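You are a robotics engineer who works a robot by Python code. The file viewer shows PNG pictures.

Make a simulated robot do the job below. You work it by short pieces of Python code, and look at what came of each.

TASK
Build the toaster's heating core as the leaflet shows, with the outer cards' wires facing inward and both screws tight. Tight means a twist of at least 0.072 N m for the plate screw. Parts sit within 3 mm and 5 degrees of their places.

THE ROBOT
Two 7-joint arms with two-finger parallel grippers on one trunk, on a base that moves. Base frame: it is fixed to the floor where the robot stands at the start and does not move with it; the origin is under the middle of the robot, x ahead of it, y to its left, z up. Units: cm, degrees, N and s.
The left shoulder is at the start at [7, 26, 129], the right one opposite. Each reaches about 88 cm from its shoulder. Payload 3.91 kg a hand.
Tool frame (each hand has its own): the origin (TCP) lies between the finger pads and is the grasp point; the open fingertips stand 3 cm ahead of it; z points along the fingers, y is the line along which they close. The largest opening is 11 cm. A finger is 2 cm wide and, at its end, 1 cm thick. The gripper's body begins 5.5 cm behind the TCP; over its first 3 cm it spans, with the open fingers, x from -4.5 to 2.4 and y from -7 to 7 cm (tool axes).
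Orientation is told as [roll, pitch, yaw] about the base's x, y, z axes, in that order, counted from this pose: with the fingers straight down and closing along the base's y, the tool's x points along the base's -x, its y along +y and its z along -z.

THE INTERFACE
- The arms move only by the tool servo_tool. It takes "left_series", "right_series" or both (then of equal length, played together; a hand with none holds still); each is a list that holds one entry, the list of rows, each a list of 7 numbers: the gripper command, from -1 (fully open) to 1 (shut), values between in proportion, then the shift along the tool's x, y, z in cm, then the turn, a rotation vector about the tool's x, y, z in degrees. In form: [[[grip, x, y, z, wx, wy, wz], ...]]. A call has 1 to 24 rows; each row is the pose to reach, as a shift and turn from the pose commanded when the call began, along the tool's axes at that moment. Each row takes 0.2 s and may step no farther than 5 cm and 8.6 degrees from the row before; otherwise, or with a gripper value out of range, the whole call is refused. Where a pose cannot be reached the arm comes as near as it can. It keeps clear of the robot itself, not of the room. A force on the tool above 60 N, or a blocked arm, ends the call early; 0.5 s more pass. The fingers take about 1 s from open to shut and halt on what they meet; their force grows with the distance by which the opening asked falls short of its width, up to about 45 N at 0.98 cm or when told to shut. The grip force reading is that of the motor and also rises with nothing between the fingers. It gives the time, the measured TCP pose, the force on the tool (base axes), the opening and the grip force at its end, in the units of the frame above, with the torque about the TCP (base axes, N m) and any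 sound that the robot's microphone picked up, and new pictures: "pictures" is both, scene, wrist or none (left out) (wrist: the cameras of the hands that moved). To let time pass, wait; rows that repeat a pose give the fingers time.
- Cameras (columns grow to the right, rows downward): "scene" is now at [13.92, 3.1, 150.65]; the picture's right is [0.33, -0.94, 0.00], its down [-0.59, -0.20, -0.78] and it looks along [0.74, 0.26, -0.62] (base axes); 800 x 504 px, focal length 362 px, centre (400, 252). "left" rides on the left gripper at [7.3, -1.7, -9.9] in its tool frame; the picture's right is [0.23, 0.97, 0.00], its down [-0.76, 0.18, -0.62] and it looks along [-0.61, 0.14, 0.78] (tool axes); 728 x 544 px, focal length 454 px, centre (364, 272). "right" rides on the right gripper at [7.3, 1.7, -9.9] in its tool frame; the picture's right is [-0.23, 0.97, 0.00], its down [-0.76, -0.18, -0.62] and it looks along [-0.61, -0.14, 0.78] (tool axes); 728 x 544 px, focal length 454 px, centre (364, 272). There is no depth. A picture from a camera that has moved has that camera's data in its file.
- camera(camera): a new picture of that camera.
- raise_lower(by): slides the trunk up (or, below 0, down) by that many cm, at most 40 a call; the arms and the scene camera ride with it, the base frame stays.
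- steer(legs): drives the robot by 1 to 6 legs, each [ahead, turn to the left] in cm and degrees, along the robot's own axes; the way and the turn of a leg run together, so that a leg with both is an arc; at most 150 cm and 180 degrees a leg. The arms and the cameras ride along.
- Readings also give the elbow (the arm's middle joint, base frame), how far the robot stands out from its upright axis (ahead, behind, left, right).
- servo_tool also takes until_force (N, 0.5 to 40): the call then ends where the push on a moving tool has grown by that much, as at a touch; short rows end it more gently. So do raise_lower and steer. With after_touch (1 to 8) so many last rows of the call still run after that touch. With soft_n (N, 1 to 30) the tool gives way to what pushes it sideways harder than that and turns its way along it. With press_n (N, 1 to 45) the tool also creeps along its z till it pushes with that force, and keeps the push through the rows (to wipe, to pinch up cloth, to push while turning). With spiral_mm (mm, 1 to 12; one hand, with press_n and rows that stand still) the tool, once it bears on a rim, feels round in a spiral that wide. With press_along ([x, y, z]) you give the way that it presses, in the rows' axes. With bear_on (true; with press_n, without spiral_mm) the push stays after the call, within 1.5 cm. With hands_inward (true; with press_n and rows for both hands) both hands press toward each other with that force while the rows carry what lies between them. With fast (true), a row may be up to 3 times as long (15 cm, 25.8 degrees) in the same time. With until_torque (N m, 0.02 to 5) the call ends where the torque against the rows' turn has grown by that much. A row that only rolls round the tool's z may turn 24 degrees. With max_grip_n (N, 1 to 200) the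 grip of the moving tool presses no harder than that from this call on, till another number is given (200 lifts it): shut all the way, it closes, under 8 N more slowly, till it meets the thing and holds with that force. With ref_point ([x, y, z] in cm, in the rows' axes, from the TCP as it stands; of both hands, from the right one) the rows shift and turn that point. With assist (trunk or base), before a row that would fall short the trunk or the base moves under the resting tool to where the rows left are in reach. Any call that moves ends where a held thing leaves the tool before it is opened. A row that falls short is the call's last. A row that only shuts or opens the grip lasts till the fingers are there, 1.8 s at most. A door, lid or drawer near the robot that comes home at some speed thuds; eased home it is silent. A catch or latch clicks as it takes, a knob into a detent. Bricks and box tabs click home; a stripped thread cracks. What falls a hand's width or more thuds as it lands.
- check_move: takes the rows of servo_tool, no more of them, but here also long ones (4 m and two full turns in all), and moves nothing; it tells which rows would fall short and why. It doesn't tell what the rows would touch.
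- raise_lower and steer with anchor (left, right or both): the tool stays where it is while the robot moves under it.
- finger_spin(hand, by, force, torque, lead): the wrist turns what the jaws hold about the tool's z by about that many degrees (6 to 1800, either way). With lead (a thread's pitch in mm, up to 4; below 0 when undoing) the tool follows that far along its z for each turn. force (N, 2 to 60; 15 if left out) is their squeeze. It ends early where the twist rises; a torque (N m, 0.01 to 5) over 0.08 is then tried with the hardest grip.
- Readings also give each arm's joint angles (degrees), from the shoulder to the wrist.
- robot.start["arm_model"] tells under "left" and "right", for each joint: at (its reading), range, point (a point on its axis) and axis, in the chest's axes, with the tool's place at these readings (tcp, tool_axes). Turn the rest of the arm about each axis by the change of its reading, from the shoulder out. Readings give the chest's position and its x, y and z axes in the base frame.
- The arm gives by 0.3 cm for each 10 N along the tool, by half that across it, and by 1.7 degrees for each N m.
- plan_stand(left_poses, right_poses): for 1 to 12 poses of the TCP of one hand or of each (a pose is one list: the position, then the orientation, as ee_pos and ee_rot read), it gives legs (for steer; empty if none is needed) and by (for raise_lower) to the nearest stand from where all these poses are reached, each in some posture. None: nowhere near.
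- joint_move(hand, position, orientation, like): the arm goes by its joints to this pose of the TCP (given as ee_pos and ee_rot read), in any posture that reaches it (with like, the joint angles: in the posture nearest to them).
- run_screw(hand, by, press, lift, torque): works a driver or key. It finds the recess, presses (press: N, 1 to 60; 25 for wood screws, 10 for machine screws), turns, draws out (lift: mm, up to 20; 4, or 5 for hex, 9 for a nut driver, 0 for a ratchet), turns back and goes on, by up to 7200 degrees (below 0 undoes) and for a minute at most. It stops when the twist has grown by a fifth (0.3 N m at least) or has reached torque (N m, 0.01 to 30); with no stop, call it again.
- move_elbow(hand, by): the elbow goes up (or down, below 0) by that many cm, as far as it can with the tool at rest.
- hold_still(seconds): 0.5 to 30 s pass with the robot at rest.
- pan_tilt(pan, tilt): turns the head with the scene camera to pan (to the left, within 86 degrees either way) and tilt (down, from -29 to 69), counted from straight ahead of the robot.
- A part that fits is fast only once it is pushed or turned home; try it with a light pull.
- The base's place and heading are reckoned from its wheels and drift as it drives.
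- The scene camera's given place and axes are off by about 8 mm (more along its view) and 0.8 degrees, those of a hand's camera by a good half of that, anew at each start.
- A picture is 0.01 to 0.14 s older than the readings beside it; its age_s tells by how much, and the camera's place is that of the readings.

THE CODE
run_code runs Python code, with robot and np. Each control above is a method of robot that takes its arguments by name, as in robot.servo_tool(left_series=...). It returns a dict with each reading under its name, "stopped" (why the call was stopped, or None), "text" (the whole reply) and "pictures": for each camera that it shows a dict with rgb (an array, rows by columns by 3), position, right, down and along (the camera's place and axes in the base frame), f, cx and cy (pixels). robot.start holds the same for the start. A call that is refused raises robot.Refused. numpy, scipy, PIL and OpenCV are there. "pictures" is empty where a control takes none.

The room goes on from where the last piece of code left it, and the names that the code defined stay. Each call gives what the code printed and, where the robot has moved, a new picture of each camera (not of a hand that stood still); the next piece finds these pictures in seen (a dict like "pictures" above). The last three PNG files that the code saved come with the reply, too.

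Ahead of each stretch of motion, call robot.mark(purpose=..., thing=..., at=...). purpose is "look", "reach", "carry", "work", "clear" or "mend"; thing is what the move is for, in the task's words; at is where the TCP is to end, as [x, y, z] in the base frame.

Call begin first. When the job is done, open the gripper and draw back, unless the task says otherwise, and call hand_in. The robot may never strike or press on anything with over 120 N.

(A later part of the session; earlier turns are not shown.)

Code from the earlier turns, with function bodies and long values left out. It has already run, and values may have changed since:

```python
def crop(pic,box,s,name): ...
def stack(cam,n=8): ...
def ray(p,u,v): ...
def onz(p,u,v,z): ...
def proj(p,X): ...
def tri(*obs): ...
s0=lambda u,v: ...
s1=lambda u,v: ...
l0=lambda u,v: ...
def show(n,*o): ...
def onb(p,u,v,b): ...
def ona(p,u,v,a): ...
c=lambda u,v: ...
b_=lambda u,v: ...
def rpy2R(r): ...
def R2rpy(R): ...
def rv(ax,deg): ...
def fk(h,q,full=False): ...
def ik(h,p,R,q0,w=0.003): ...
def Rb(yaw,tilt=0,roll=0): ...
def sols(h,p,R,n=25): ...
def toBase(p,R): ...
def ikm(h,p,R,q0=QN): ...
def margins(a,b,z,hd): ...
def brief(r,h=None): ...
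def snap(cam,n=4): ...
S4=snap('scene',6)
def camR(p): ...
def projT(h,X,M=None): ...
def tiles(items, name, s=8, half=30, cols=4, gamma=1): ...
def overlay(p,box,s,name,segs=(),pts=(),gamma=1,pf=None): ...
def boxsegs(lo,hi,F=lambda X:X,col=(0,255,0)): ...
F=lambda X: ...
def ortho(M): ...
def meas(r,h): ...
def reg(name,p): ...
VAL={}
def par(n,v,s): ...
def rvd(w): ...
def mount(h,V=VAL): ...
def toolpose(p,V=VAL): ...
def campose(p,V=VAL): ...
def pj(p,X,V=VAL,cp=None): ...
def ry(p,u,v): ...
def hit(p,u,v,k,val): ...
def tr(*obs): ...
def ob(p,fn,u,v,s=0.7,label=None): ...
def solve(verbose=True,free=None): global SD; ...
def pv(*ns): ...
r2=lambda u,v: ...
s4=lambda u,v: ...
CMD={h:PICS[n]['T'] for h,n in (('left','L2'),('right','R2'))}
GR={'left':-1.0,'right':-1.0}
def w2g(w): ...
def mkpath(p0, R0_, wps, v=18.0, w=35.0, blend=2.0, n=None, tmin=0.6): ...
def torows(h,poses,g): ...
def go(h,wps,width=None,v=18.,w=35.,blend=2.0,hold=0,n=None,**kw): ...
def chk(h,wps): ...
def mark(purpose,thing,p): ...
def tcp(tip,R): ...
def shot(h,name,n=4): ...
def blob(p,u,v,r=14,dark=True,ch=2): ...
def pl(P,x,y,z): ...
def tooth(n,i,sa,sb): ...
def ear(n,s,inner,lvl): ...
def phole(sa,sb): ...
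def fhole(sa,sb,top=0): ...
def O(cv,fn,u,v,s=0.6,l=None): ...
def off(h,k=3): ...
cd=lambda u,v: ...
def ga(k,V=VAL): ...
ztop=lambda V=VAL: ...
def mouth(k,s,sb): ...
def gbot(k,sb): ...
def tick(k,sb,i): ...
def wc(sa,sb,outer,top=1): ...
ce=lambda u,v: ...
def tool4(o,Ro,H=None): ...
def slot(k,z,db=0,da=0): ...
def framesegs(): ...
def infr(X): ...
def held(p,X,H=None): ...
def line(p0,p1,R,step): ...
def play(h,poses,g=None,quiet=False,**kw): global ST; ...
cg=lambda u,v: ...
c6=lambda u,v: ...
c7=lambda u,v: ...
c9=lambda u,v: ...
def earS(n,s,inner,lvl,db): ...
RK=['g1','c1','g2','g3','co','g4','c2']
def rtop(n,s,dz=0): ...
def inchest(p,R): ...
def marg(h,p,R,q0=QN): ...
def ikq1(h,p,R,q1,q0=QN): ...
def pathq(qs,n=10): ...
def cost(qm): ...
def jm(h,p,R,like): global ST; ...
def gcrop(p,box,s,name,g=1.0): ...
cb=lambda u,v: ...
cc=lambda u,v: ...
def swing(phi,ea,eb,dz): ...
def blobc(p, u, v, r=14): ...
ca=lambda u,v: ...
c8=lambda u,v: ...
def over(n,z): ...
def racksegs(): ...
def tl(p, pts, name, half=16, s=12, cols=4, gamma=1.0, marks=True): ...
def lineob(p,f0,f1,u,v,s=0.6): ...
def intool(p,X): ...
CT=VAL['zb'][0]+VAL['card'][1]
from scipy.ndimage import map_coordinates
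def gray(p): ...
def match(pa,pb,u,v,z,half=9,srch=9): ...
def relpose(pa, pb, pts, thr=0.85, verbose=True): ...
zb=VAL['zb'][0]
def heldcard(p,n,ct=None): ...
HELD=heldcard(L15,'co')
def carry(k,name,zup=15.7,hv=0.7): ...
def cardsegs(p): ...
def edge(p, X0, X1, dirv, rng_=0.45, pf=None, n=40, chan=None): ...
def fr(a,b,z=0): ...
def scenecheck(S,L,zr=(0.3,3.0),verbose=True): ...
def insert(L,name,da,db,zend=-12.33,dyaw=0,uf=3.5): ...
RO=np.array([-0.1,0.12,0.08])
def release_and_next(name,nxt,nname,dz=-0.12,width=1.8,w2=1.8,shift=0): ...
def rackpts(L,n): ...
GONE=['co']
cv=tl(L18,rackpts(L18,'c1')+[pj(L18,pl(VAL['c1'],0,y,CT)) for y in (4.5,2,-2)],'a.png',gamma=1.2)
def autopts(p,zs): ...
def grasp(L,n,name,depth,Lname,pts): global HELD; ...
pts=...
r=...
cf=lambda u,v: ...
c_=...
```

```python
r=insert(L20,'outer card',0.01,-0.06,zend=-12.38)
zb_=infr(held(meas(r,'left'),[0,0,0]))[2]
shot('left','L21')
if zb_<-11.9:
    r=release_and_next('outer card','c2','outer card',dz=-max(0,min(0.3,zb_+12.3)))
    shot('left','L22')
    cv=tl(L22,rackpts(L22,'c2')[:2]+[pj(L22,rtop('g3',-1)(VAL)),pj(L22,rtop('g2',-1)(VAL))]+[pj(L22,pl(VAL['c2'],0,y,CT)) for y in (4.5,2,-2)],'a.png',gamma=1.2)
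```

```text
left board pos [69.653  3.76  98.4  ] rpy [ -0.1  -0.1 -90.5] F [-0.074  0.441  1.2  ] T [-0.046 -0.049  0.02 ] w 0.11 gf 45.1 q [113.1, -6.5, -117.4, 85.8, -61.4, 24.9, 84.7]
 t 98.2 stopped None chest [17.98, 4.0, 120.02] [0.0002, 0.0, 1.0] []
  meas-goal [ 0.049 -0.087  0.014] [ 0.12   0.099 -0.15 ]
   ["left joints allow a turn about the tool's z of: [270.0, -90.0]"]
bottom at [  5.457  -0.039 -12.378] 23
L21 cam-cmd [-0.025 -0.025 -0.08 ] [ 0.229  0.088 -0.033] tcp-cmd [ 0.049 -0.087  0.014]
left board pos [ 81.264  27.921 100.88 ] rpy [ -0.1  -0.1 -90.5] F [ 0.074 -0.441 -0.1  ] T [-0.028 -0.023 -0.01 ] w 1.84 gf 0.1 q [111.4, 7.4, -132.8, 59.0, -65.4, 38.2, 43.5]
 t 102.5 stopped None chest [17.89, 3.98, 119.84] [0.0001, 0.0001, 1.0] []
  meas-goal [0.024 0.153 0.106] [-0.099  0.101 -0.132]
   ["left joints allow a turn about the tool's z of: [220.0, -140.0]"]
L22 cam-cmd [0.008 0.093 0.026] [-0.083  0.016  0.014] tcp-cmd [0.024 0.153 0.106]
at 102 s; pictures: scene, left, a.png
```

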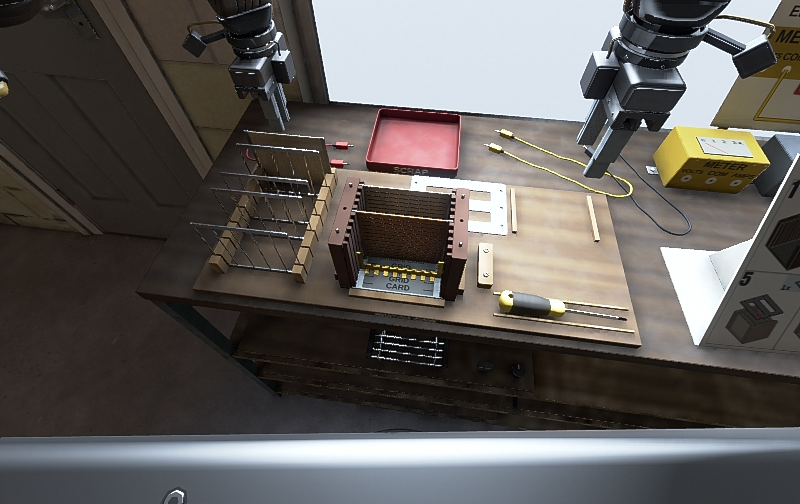

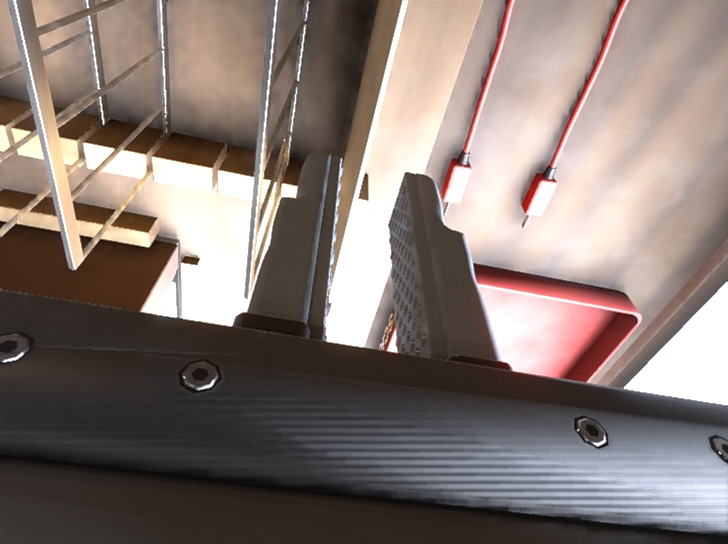

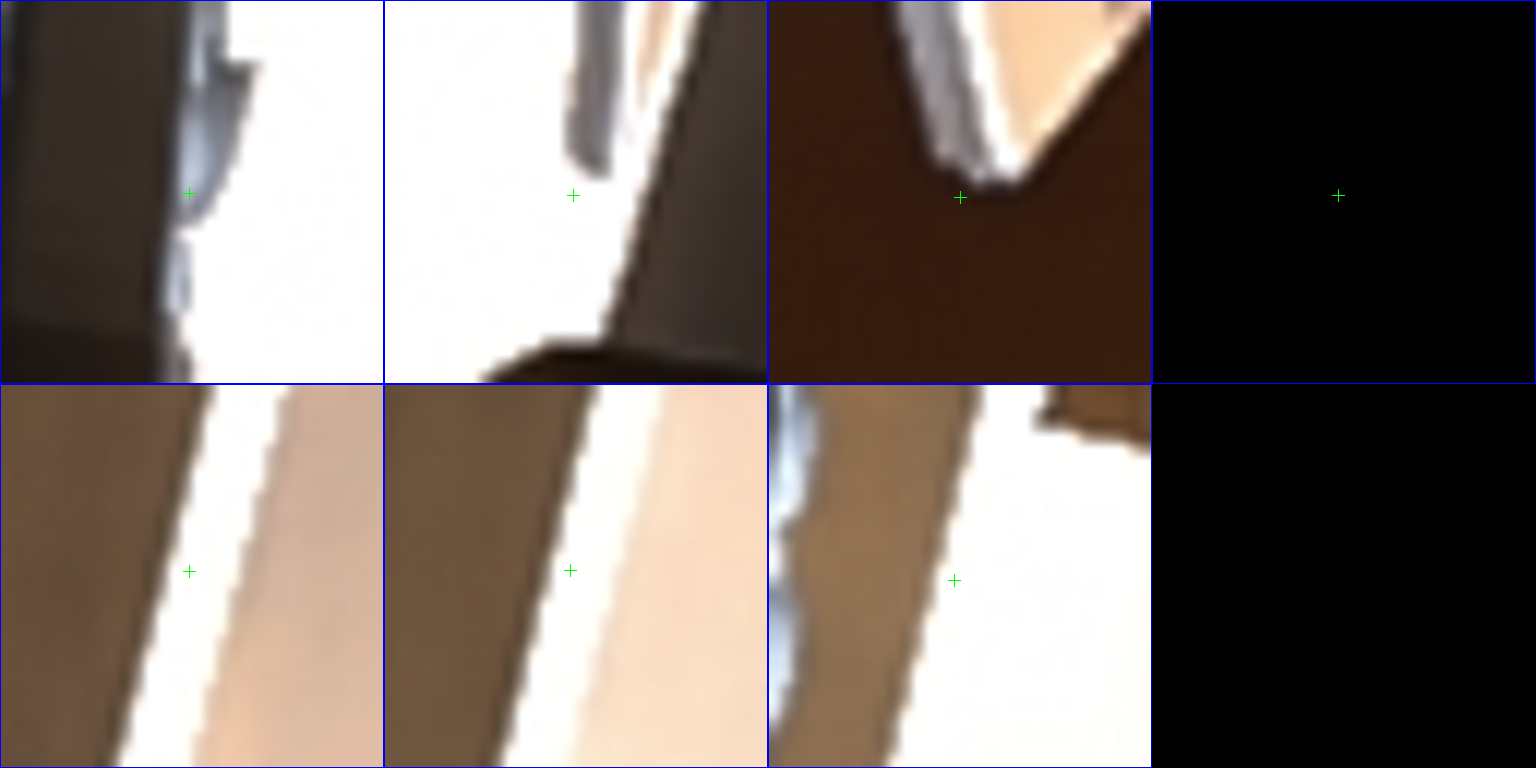

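```python
O(cv,rtop('c2',-1),205,187,.8);O(cv,rtop('g4',-1),602,181,.7);O(cv,rtop('g3',-1),985,187,.7)
for x,y in ((203,571),(585,570),(972,580)):
    _,u,v=cv(x,y);lineob(L22,rtop('c2',1),rtop('c2',-1),u,v)
pts=[(227,146,87.5),(214,191,87.5),(152,157,87.5),(84,143,87.5),(158,219,zb+1.5),(148,246,zb+1.5),(179,241,zb+.4),(197,260,zb+.5),(163,48,zb+.3),(166,108,zb+.3),(305,20,zb+.3),(297,82,zb+.3),(466,155,83.3),(550,172,83.3),(526,222,83.1),(640,315,86),(368,178,zb)]
r=grasp(L22,'c2','outer card',1.5,'L23',pts)
FO=np.array([0.0,-0.08,-0.08])
if r['left_width']>0.05:
    r=carry(-4,'outer card');GONE.append('c2')
    shot('left','L24');shot('scene','S12',8);shot('right','R10')
    overlay(L24,(200,0,680,380),3,'a.png',framesegs()+cardsegs(L24),pf=lambda X:pj(L24,X))
    crop(S12,(290,140,490,320),6,'b.png')
```

```text
eL22 [-0.049 -0.021  0.047 -0.006  0.01  -0.019] +- [0.02 0.04 0.04 0.06 0.06 0.06]
c2 [81.138 27.885 -0.364] +- [0.01 0.02 0.11]
correction [-0.069  0.015 -3.533]
left board pos [81.041 27.842 97.32 ] rpy [ -0.1  -0.1 -90.5] F [ 0.457 -0.558  0.2  ] T [-0.002 -0.041  0.01 ] w 0.13 gf 44.7 q [107.3, 8.6, -129.5, 59.0, -65.9, 33.2, 43.1]
 t 104.8 stopped None chest [17.94, 3.96, 119.77] [0.0002, 0.0001, 1.0] []
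  meas-goal [-0.129  0.074  0.079] [-0.099  0.101 -0.132]
   ["left joints allow a turn about the tool's z of: [230.0, -140.0]"]
L23 cam-cmd [-0.032 -0.039  0.046] [ 0.017  0.037 -0.05 ] tcp-cmd [-0.129  0.074  0.079]
15 matches [np.float64(0.98), np.float64(0.99), np.float64(0.99), np.float64(1.0), np.float64(1.0), np.float64(0.99), np.float64(0.98), np.float64(0.92), np.float64(0.91), np.float64(0.94), np.float64(0.89), np.float64(0.99), np.float64(0.99), np.float64(0.98), np.float64(0.99)] res [-0.1  0.2 -0.1  0.  -0.1 -0.  -0.2  0.3  0.3 -0.1  0.1 -0.2  0.1 -0.   1.2  7.3  0.  -1.  -0.1 -0.6  0.2 -0.5 -0.4  0.8  0.   0.1 -0.1  0.   0.1  0.2] 
 e [ 0.015  0.089  0.105 -0.009 -0.079 -0.028] +- [0.023 0.015 0.024]
held [ 0.022  0.    13.694] [0.012 0.033 1.554]
left board pos [ 58.823   3.976 111.58 ] rpy [  0.   -0.1 -90.3] F [ 0.537  0.045 -1.1  ] T [-0.028 -0.023  0.04 ] w 0.13 gf 45.4 q [128.6, 1.2, -101.4, 108.2, -66.8, 33.1, 101.6]
 t 109.1 stopped None chest [17.87, 3.94, 119.93] [0.0004, 0.0003, 1.0] []
  meas-goal [ 0.041 -0.089 -0.038] [-0.05   0.     0.068]
   ["left joints allow a turn about the tool's z of: [290.0, -70.0]"]
L24 cam-cmd [ 0.053 -0.087 -0.087] [0.026 0.064 0.012] tcp-cmd [ 0.041 -0.089 -0.038]
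R10 cam-cmd [ 0.346 -0.171 -0.004] [-0.107  0.02  -0.009] tcp-cmd [ 0.278 -0.139  0.03 ]
at 109 s; pictures: scene, left, a.png, b.png
```

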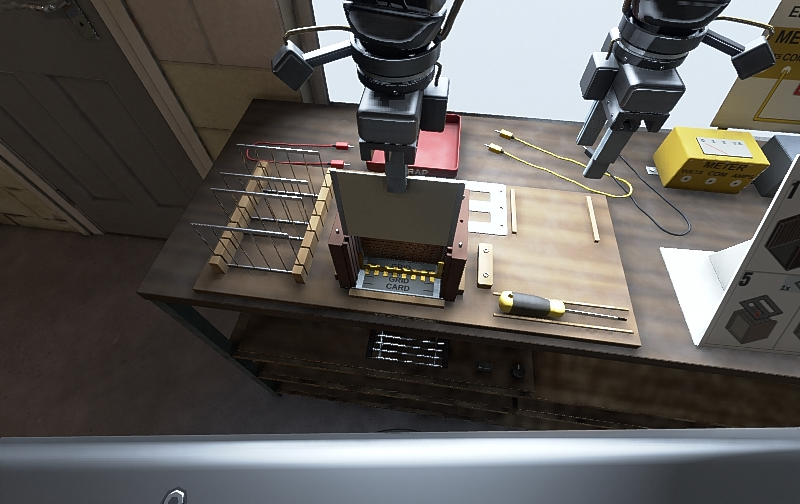

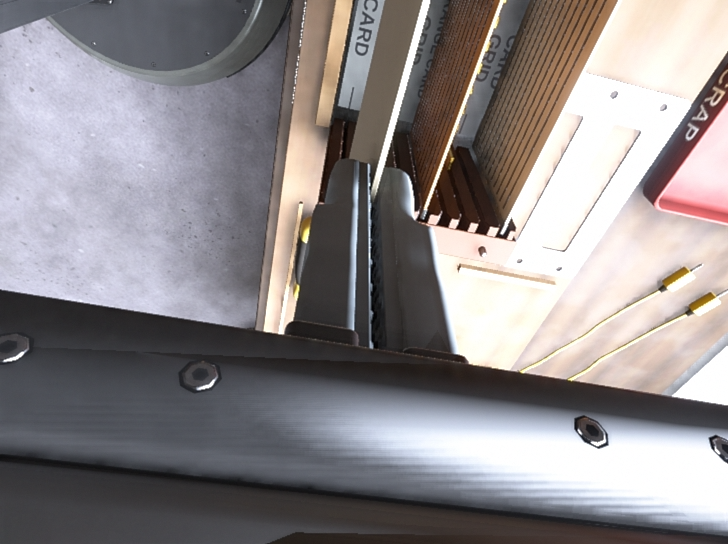

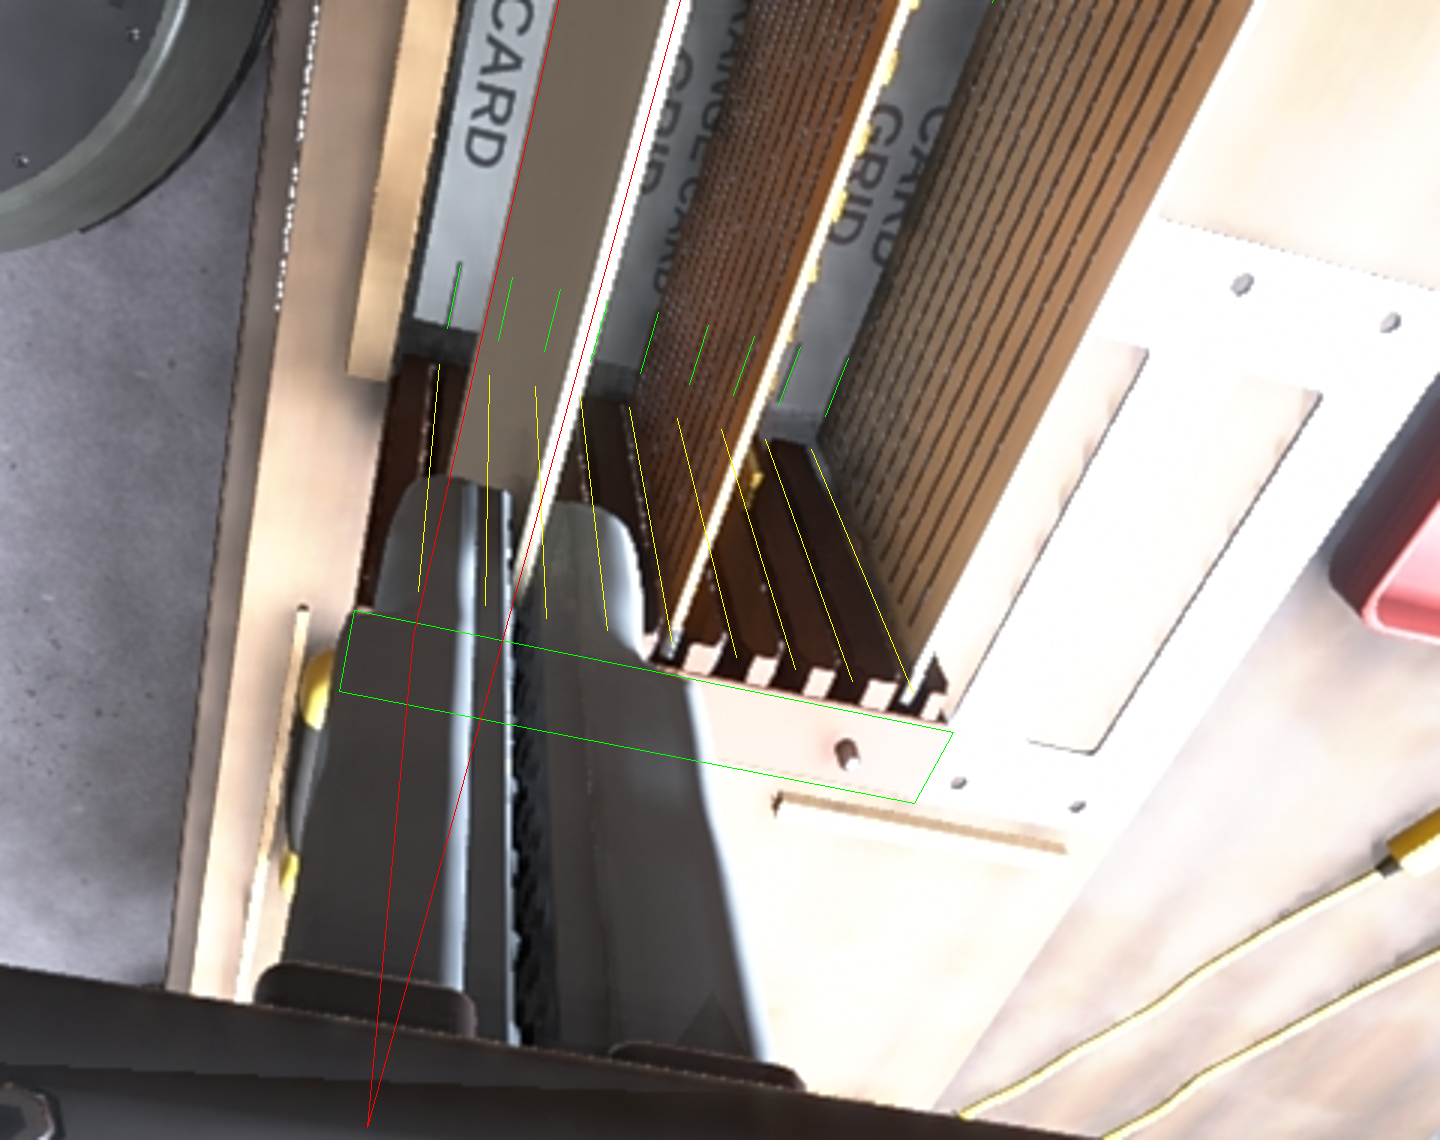

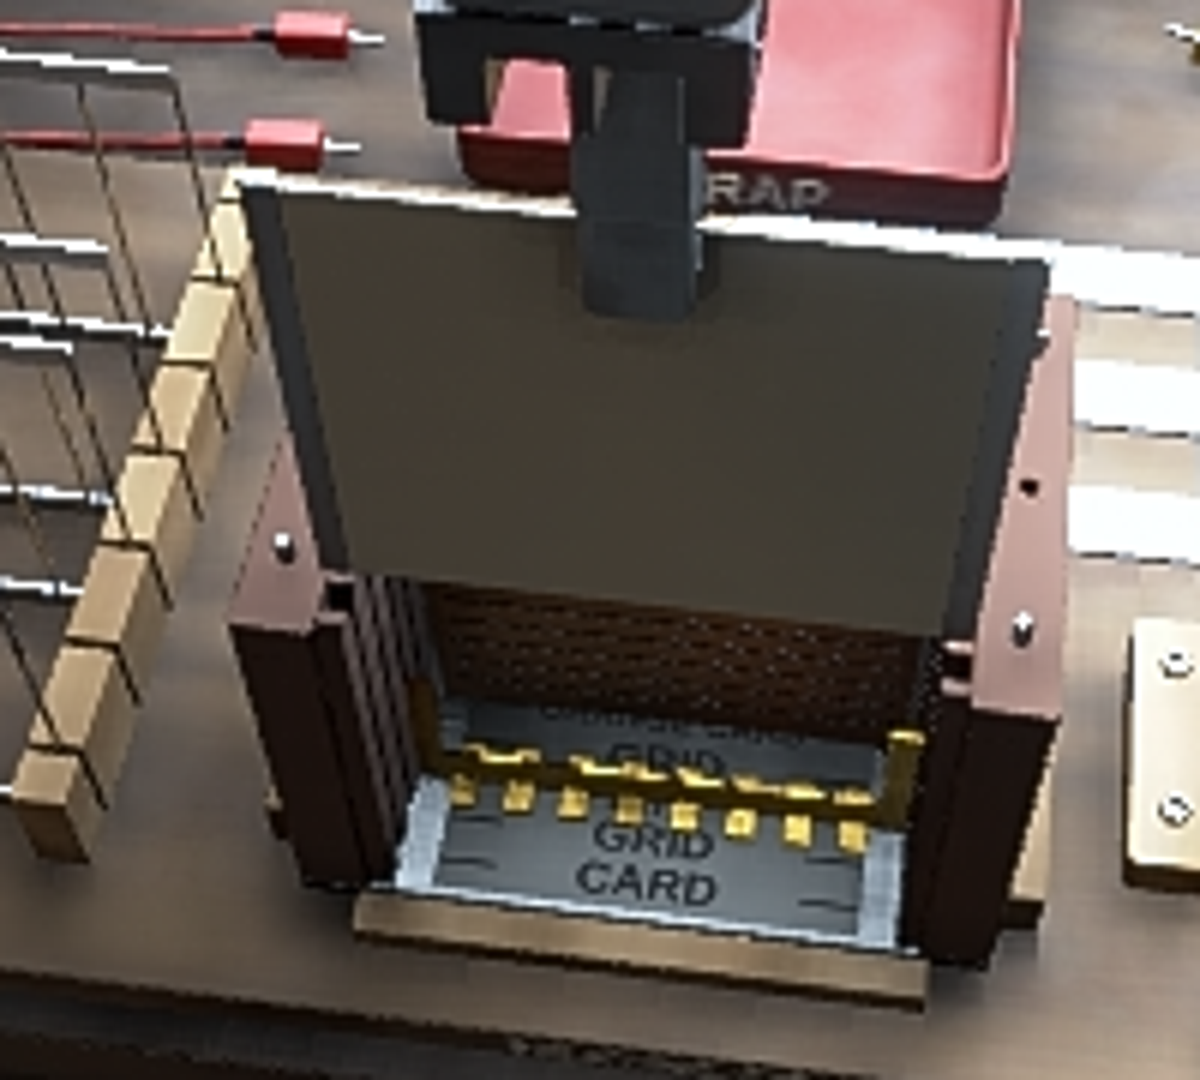

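```python
cf=lambda u,v:(L24,200+u/3,v/3)
for k,sb,i,u,v in [(-4,-1,0,460,262),(-4,-1,1,447,327)]: O(cf,tick(k,sb,i),u,v,0.5)
for k,s,u,v in [(0,1,691,643),(1,-1,719,649),(1,1,755,657),(2,-1,776,661),(2,1,813,668),(3,-1,834,672),(3,1,869,679),(4,-1,895,684)]: O(cf,mouth(k,s,-1),u,v,0.8)
for sa,sb,uv in ((0,1,(614,95)),(1,1,(663,107)),(0,-1,(519,261)),(1,-1,(559,268))):
    c_,a_=blobc(L24,*uv,5);ob(L24,phole(sa,sb),*c_,0.5,'ph')
O(cf,fhole(1,-1,1),853,764,1)
def hovercheck(L,S,ar=None):
    solve(verbose=False,free=['e'+L['name']]);pv('e'+L['name']);print('tool-cmd',toolpose(L)[0]-CMD['left'][0])
    for s in (1,-1): print(infr(held(L,[s*VAL['card'][0],0,0])))
hovercheck(L24,S12)
pf=lambda X:pj(S4,X);fd=VAL['fd'];h=VAL['card'][0];e=[0,1,0]
print([round(x,3) for x in (edge(S12,fr(-6.3,fd[2]),fr(-2,fd[2]),e,pf=pf),edge(S12,fr(-6,-fd[2]),fr(-0.5,-fd[2]),e,pf=pf))])
scenecheck(S12,L24);
```

```text
eL24 [ 0.011 -0.05   0.077 -0.005 -0.028 -0.04 ] +- [0.02 0.03 0.04 0.05 0.05 0.05]
tool-cmd [ 0.058 -0.137  0.015]
[-5.334 -7.603  0.797]
[-5.334  7.48   0.792]
[0.101, -0.021]
walls 0.099 -0.021 part low 0.184 0.018 high 0.188 0.022 -> extra b 0.062 0.066
at 109 s; pictures: none, as the robot has not moved
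```

```python
r=insert(L24,'outer card',-0.06,0.03,zend=-12.36)
zb_=infr(held(meas(r,'left'),[0,0,0]))[2]
shot('left','L25')
RO=np.array([-0.03,0.1,0.07])
if zb_<-11.9:
    r=release_and_next('outer card','g1','grid',dz=-max(0,min(0.3,zb_+12.3)))
    shot('left','L26')
    cv=tl(L26,[pj(L26,rtop(n,-1)(VAL)) for n in ('g1','g2','g3','g4')]+[pj(L26,pl(VAL['g1'],0,y,CT)) for y in (4.5,2,-2)]+[pj(L26,rtop('g4',1)(VAL))],'a.png',gamma=1.2)
```

```text
left board pos [58.718  3.976 98.48 ] rpy [  0.   -0.1 -90.4] F [ 0.337  0.42  -0.9  ] T [-0.004  0.022  0.01 ] w 0.13 gf 44.6 q [114.7, -2.2, -109.9, 112.0, -61.6, 15.4, 105.3]
 t 115.9 stopped None chest [17.96, 3.97, 120.01] [0.0003, 0.0, 1.0] []
  meas-goal [-0.003 -0.118  0.016] [-0.05   0.    -0.032]
   ["left joints allow a turn about the tool's z of: [280.0, -70.0]"]
bottom at [ -5.455  -0.021 -12.358] 23
L25 cam-cmd [-0.098  0.028  0.083] [ 0.086 -0.039  0.032] tcp-cmd [-0.003 -0.118  0.016]
left board pos [ 59.557  27.823 100.87 ] rpy [  0.   -0.1 -90.4] F [-0.587 -0.552  0.1  ] T [-0.015 -0.016  0.   ] w 1.81 gf 0.1 q [120.9, 32.4, -120.0, 123.2, -65.7, 15.0, 78.7]
 t 120.0 stopped None chest [17.92, 3.98, 120.02] [-0.0001, 0.0001, 1.0] []
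  meas-goal [-0.016 -0.071  0.086] [-0.1    0.001 -0.032]
   ["left joints allow a turn about the tool's z of: [250.0, -90.0]"]
L26 cam-cmd [-0.09  -0.04   0.079] [-0.025  0.004  0.01 ] tcp-cmd [-0.016 -0.071  0.086]
at 120 s; pictures: scene, left, a.png
```

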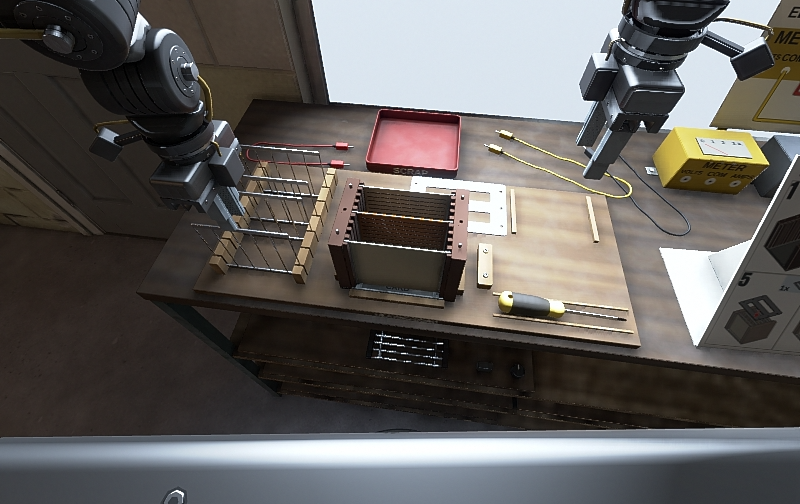

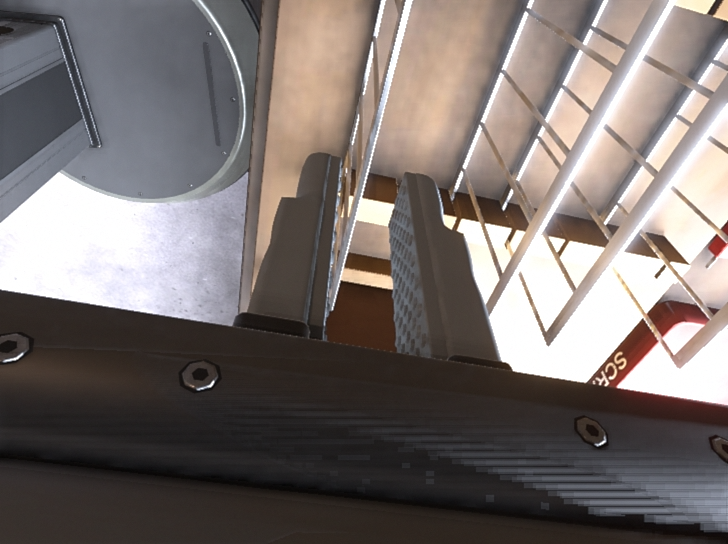

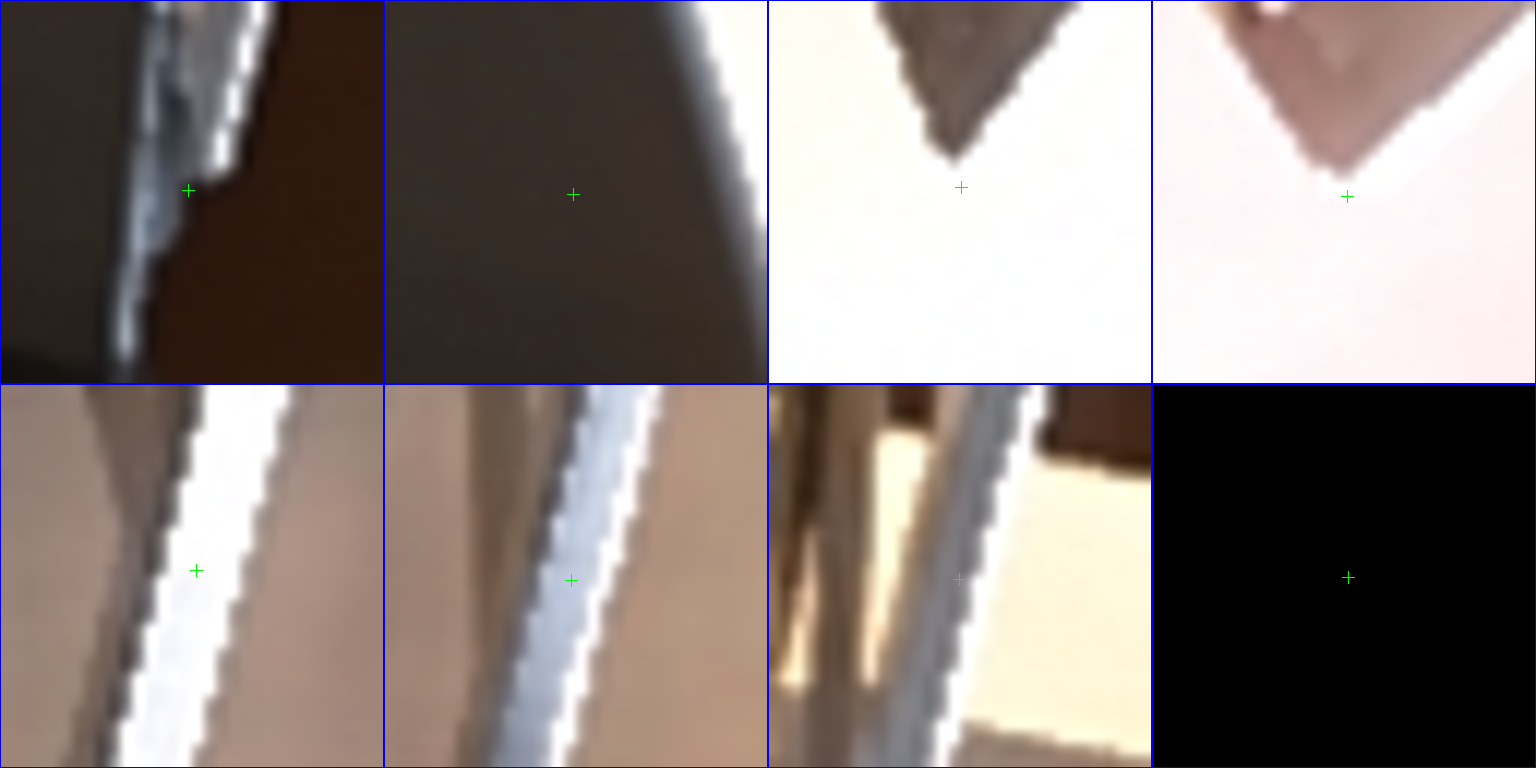

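```python
O(cv,rtop('g1',-1),200,184,.7);O(cv,rtop('g3',-1),976,172,1.2);O(cv,rtop('g4',-1),1362,188,1.2)
for x,y in ((203,571),(576,580),(965,579)):
    _,u,v=cv(x,y);lineob(L26,rtop('g1',1),rtop('g1',-1),u,v)
pts=[(502,70,zb+.3),(480,122,zb+.3),(462,168,zb+.3),(528,10,zb+.3),(591,28,zb+.3),(563,87,zb+.3),(537,137,zb+.3),(507,244,87.5),(567,243,87.5),(660,272,87.5),(686,261,zb),(615,362,84.2),(665,302,86),(716,246,83.3),(380,200,87.5),(360,272,zb+1.5)]
r=grasp(L26,'g1','grid',0.75,'L27',pts)
FO=np.array([0.04,-0.1,-0.02])
if r['left_width']>0.05:
    r=carry(-3,'grid');GONE.append('g1')
    shot('left','L28');shot('scene','S13',8)
    overlay(L28,(200,0,680,380),3,'a.png',framesegs()+cardsegs(L28),pf=lambda X:pj(L28,X))
    overlay(S13,(300,140,490,300),7,'b.png')
```

```text
eL26 [-0.024 -0.036  0.011 -0.004 -0.    -0.014] +- [0.03 0.04 0.04 0.06 0.06 0.06]
g1 [59.537 27.993 -0.188] +- [0.02 0.03 0.14]
correction [ 0.041  0.191 -2.773]
left board pos [59.492 27.885 98.14 ] rpy [  0.   -0.1 -90.4] F [-0.632 -0.016  0.3  ] T [ 0.03  -0.072 -0.03 ] w 0.11 gf 44.5 q [117.0, 32.2, -120.8, 122.9, -64.8, 10.8, 78.6]
 t 122.2 stopped None chest [17.94, 3.98, 120.02] [0.0002, 0.0001, 1.0] []
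  meas-goal [-0.122 -0.009  0.129] [-0.1    0.001 -0.032]
   ["left joints allow a turn about the tool's z of: [250.0, -90.0]"]
L27 cam-cmd [-0.094 -0.037 -0.062] [-0.002  0.038  0.025] tcp-cmd [-0.122 -0.009  0.129]
12 matches [np.float64(0.99), np.float64(0.99), np.float64(0.99), np.float64(0.98), np.float64(0.99), np.float64(0.99), np.float64(0.99), np.float64(0.98), np.float64(0.9), np.float64(0.99), np.float64(0.97), np.float64(0.98)] res [ 0.  -0.1  0.1 -0.2  0.1 -0.1 -0.1  0.1 -0.2  0.1 -0.1 -0.1  0.1 -0.2  0.1  0.1  0.   0.1  0.2  0.1 -0.2 -0.2  0.   1.8] 
 e [ 0.064 -0.027  0.014 -0.022 -0.02  -0.002] +- [0.02  0.018 0.036]
held [ 0.168  0.    14.344] [ 0.152 -0.034  2.204]
left board pos [ 60.295   3.797 112.18 ] rpy [  0.    0.  -90.4] F [ 0.154  0.162 -0.2  ] T [-0.006 -0.019  0.04 ] w 0.11 gf 45.1 q [129.7, 0.5, -103.4, 104.7, -66.2, 35.0, 98.5]
 t 126.2 stopped None chest [18.0, 3.87, 119.83] [0.0003, -0.0003, 1.0] []
  meas-goal [ 0.159 -0.139 -0.028] [ 0.073 -0.    -0.032]
   ["left joints allow a turn about the tool's z of: [290.0, -70.0]"]
L28 cam-cmd [ 0.105 -0.05   0.005] [ 0.053 -0.029 -0.014] tcp-cmd [ 0.159 -0.139 -0.028]
at 126 s; pictures: scene, left, a.png, b.png
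```

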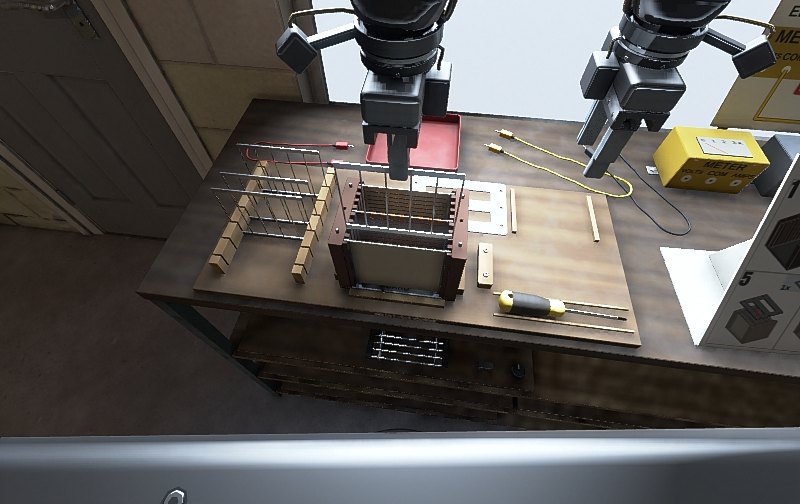

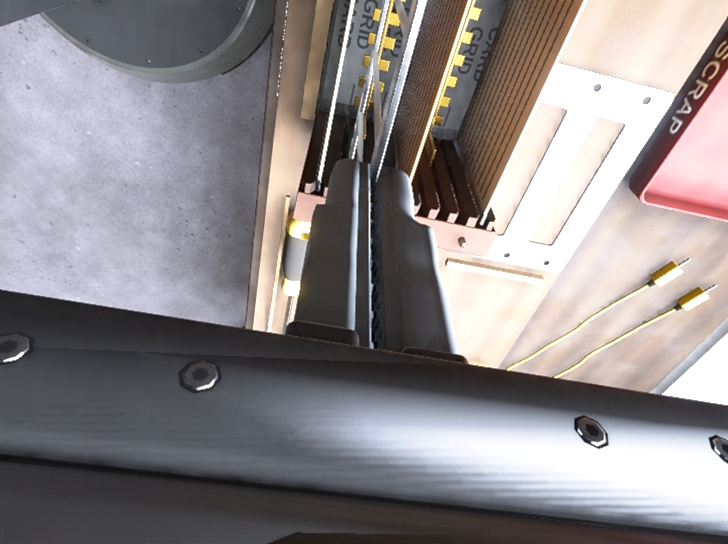

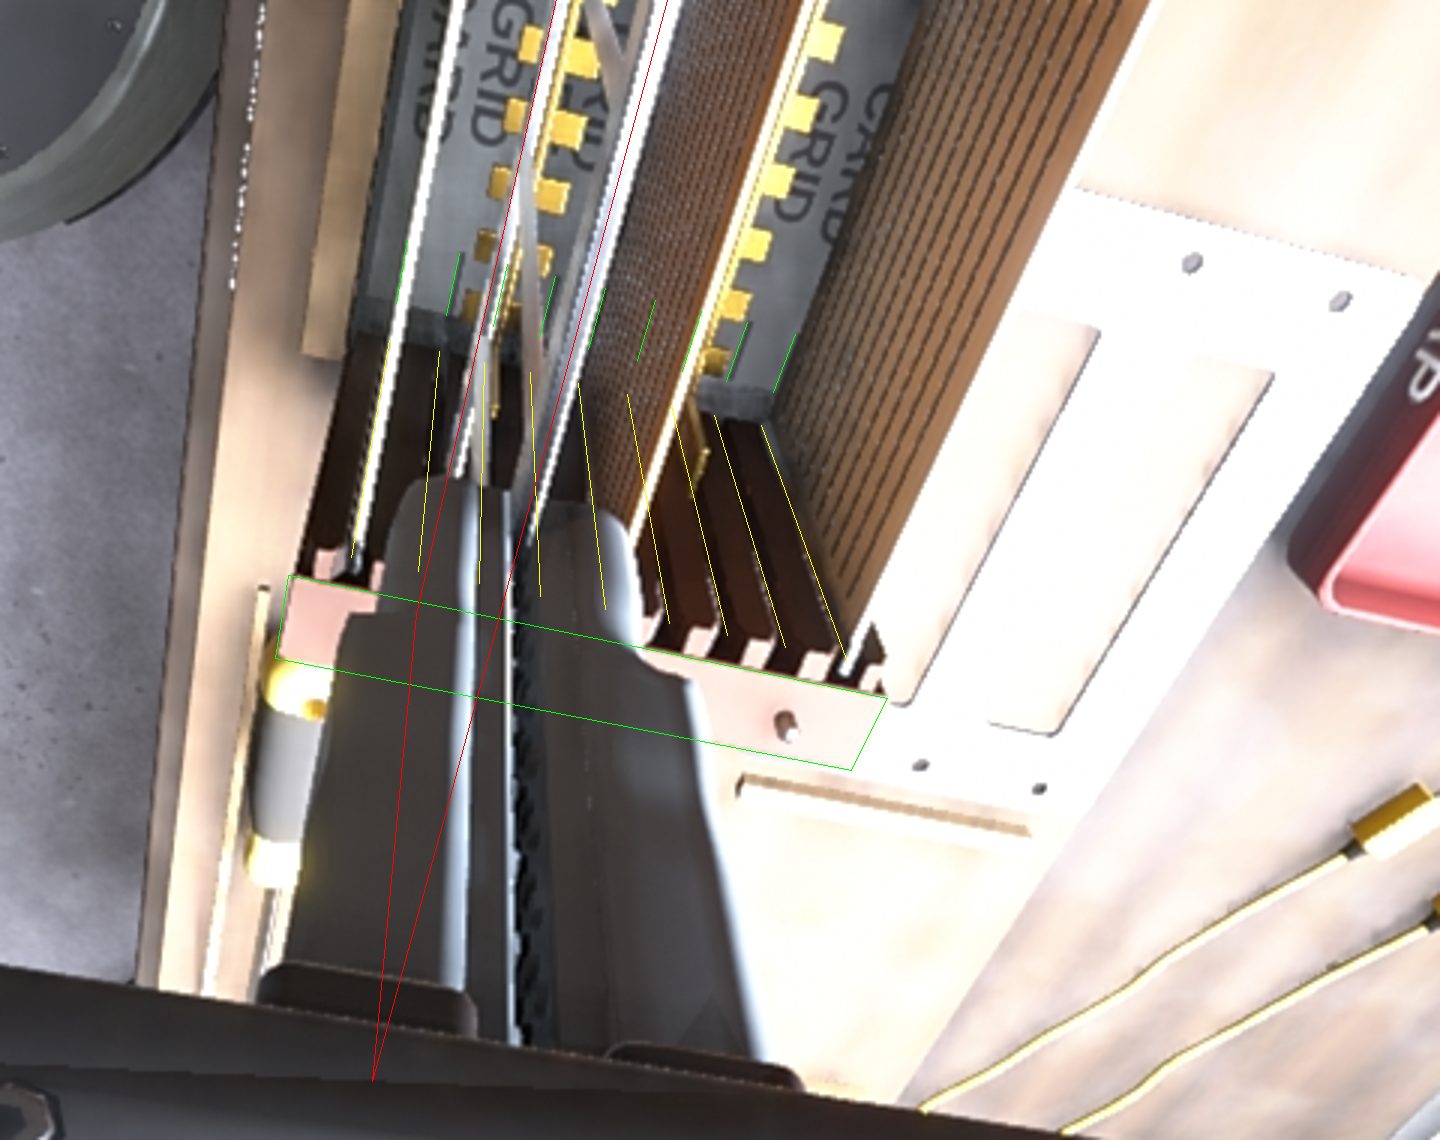

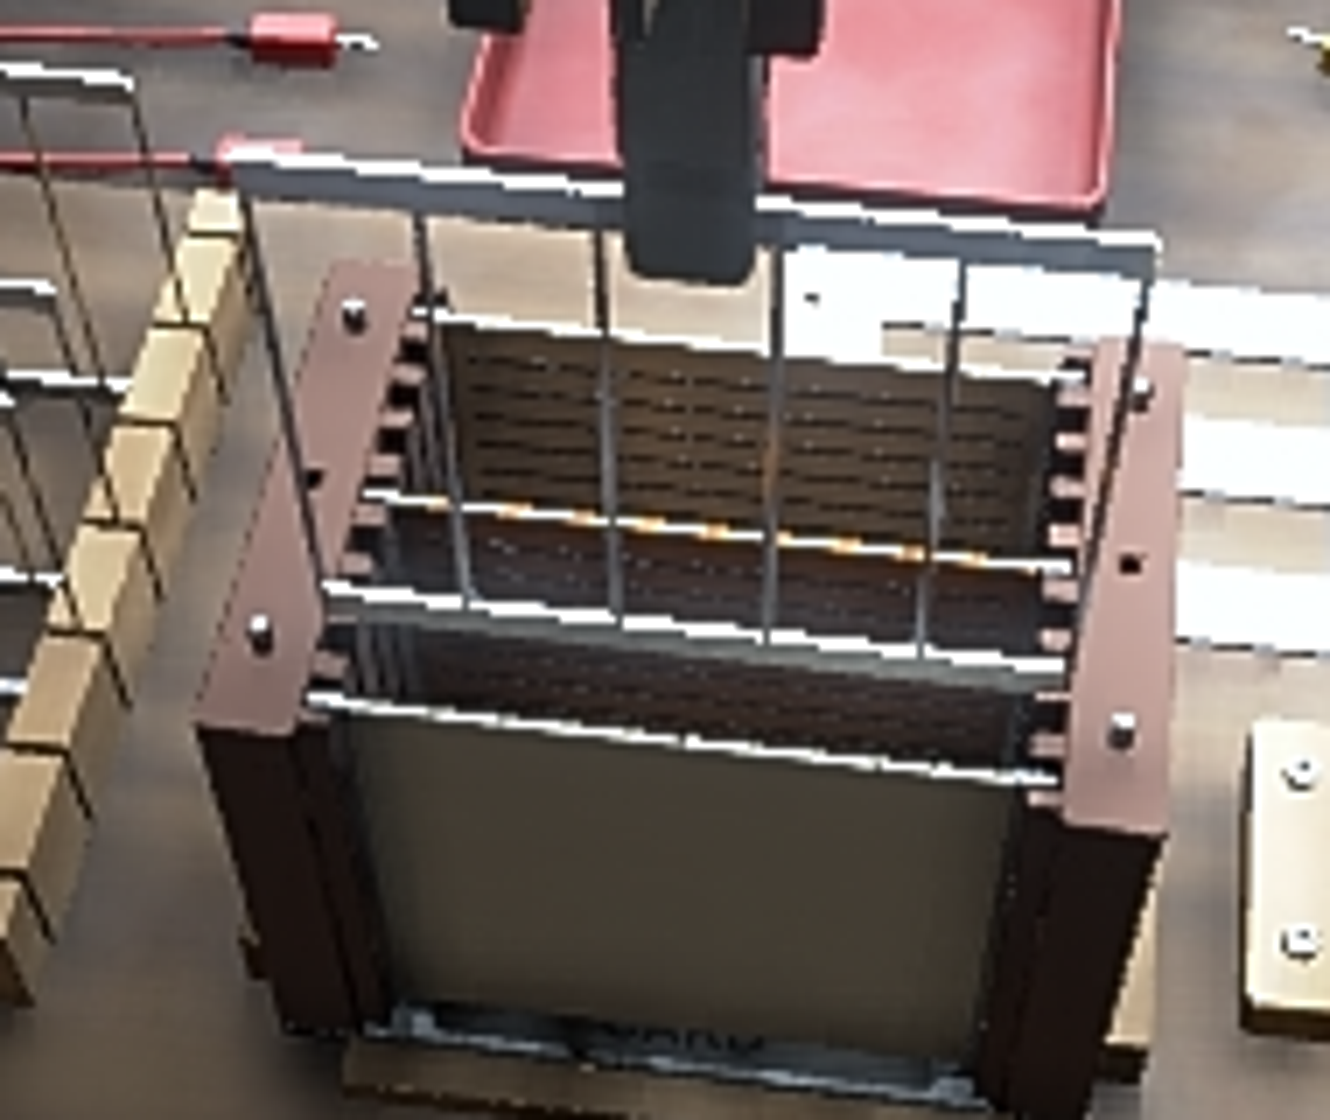

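```python
def ridge(p,X0,X1,dirv,rng_=0.4,pf=None,n=30):
    pf=pf or (lambda X:pj(p,X));X0=np.array(X0);X1=np.array(X1);ds=np.linspace(-rng_,rng_,81);S=X0+(X1-X0)*np.linspace(0,1,n)[:,None]
    im=p['rgb'].astype(np.float32).mean(2);prof=np.array([map_coordinates(im,(lambda q:[q[:,1]-.5,q[:,0]-.5])(pf(S+d*np.array(dirv))),order=1).mean() for d in ds])
    base=np.linspace(prof[:5].mean(),prof[-5:].mean(),81);w=np.clip(base-prof,0,None);w=np.clip(w-0.4*w.max(),0,None);return float((w*ds).sum()/w.sum()),round(float((base-prof).max()))
def refpts(L,names):
    out=[]
    for X in names: u,v=pj(L,X);out.append((u,v,X[2]))
    return out
def rib(k,sb=-1): return fr((ga(k)+ga(k+1))/2,sb*7.3,-0.1)
PH=[phole(sa,sb)(VAL) for sa,sb in ((0,1),(1,1),(0,-1),(1,-1))]
relpose(L24,L28,refpts(L24,[rib(1),rib(2),rib(3),fhole(1,-1,0.5)(VAL)]+PH))
print('tool-cmd',toolpose(L28)[0]-CMD['left'][0])
for s in (1,-1): print(infr(held(L28,[s*VAL['card'][0],0,0])))
def gridcheck(S,L):
    pf=lambda X:pj(S4,X);fd=VAL['fd'];e=[0,1,0]
    wl=edge(S,fr(-6.3,fd[2]),fr(-2,fd[2]),e,pf=pf);wr=edge(S,fr(-6,-fd[2]),fr(-0.5,-fd[2]),e,pf=pf)
    lo=[ridge(S,held(L,[x,0,1.5]),held(L,[x,0,4.5]),e,pf=pf) for x in (-7.4,7.4)]
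    hi=[ridge(S,held(L,[x,0,9]),held(L,[x,0,10.8]),e,pf=pf) for x in (-7.4,-4.44,-1.48,1.48,4.44,7.4)]
    print('walls',round(wl,3),round(wr,3),'low',np.round(lo,3).tolist(),'high',np.round(hi,3).tolist())
    print('extra b: low',round((lo[0][0]+lo[1][0]-wl-wr)/2,3),'high',round(np.mean([x[0] for x in hi])-(wl+wr)/2,3))
gridcheck(S13,L28)
```

```text
8 matches [np.float64(0.99), np.float64(0.99), np.float64(0.99), np.float64(0.99), np.float64(0.98), np.float64(0.95), np.float64(0.97), np.float64(0.98)] res [-0.   0.  -0.   0.   0.1 -0.   0.1  0.  -0.1 -0.2 -0.2  0.1 -0.1  0.   0.1  0.1] 
 e [-0.064 -0.041 -0.067 -0.017  0.026 -0.004] +- [0.026 0.035 0.05 ]
tool-cmd [ 0.068 -0.135 -0.079]
[-3.975 -7.565  0.635]
[-3.968  7.518  0.648]
walls 0.154 -0.013 low [[0.126, 84.0], [-0.01, 67.0]] high [[0.149, 65.0], [0.148, 100.0], [0.08, 131.0], [0.041, 157.0], [-0.017, 141.0], [-0.018, 144.0]]
extra b: low -0.013 high -0.007
at 126 s; pictures: none, as the robot has not moved
```

```python
r=insert(L28,'grid',0.04,0.025,zend=-12.36)
zb_=infr(held(meas(r,'left'),[0,0,0]))[2]
shot('left','L29')
if zb_<-11.9:
    r=release_and_next('grid','g2','grid',dz=-max(0,min(0.3,zb_+12.3)),width=0.6,shift=0.1)
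    shot('left','L30')
    cv=tl(L30,[pj(L30,rtop(n,-1)(VAL)) for n in ('g2','g3','g4')]+[pj(L30,rtop('g4',1)(VAL))]+[pj(L30,pl(VAL['g2'],0,y,CT)) for y in (4.5,2,-2)],'a.png',gamma=1.2)
```

```text
left board pos [60.234  3.973 99.26 ] rpy [  0.    0.  -90.4] F [-1.307 -0.855 -0.3  ] T [ 0.004 -0.022  0.   ] w 0.11 gf 44.6 q [116.1, -2.4, -111.0, 108.9, -60.8, 17.8, 102.6]
 t 132.8 stopped None chest [17.92, 3.91, 119.8] [0.0001, -0.0001, 1.0] []
  meas-goal [0.058 0.012 0.053] [ 0.073 -0.    -0.032]
   ["left joints allow a turn about the tool's z of: [280.0, -70.0]"]
bottom at [ -3.94    0.155 -12.228] 22
L29 cam-cmd [-0.126 -0.13  -0.048] [ 0.069  0.064 -0.106] tcp-cmd [0.058 0.012 0.053]
left board pos [ 66.722  27.828 100.89 ] rpy [  0.    0.  -90.4] F [ 0.345  0.104 -0.4  ] T [-0.019  0.006  0.   ] w 1.82 gf 0.0 q [120.2, 25.8, -125.2, 106.3, -62.5, 20.2, 68.6]
 t 137.0 stopped None chest [18.05, 4.08, 120.01] [0.0003, 0.0, 1.0] []
  meas-goal [-0.057 -0.021  0.106] [ 0.     0.    -0.032]
   ["left joints allow a turn about the tool's z of: [240.0, -100.0]"]
L30 cam-cmd [-0.128 -0.099 -0.027] [0.016 0.02  0.012] tcp-cmd [-0.057 -0.021  0.106]
at 137 s; pictures: scene, left, a.png
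```

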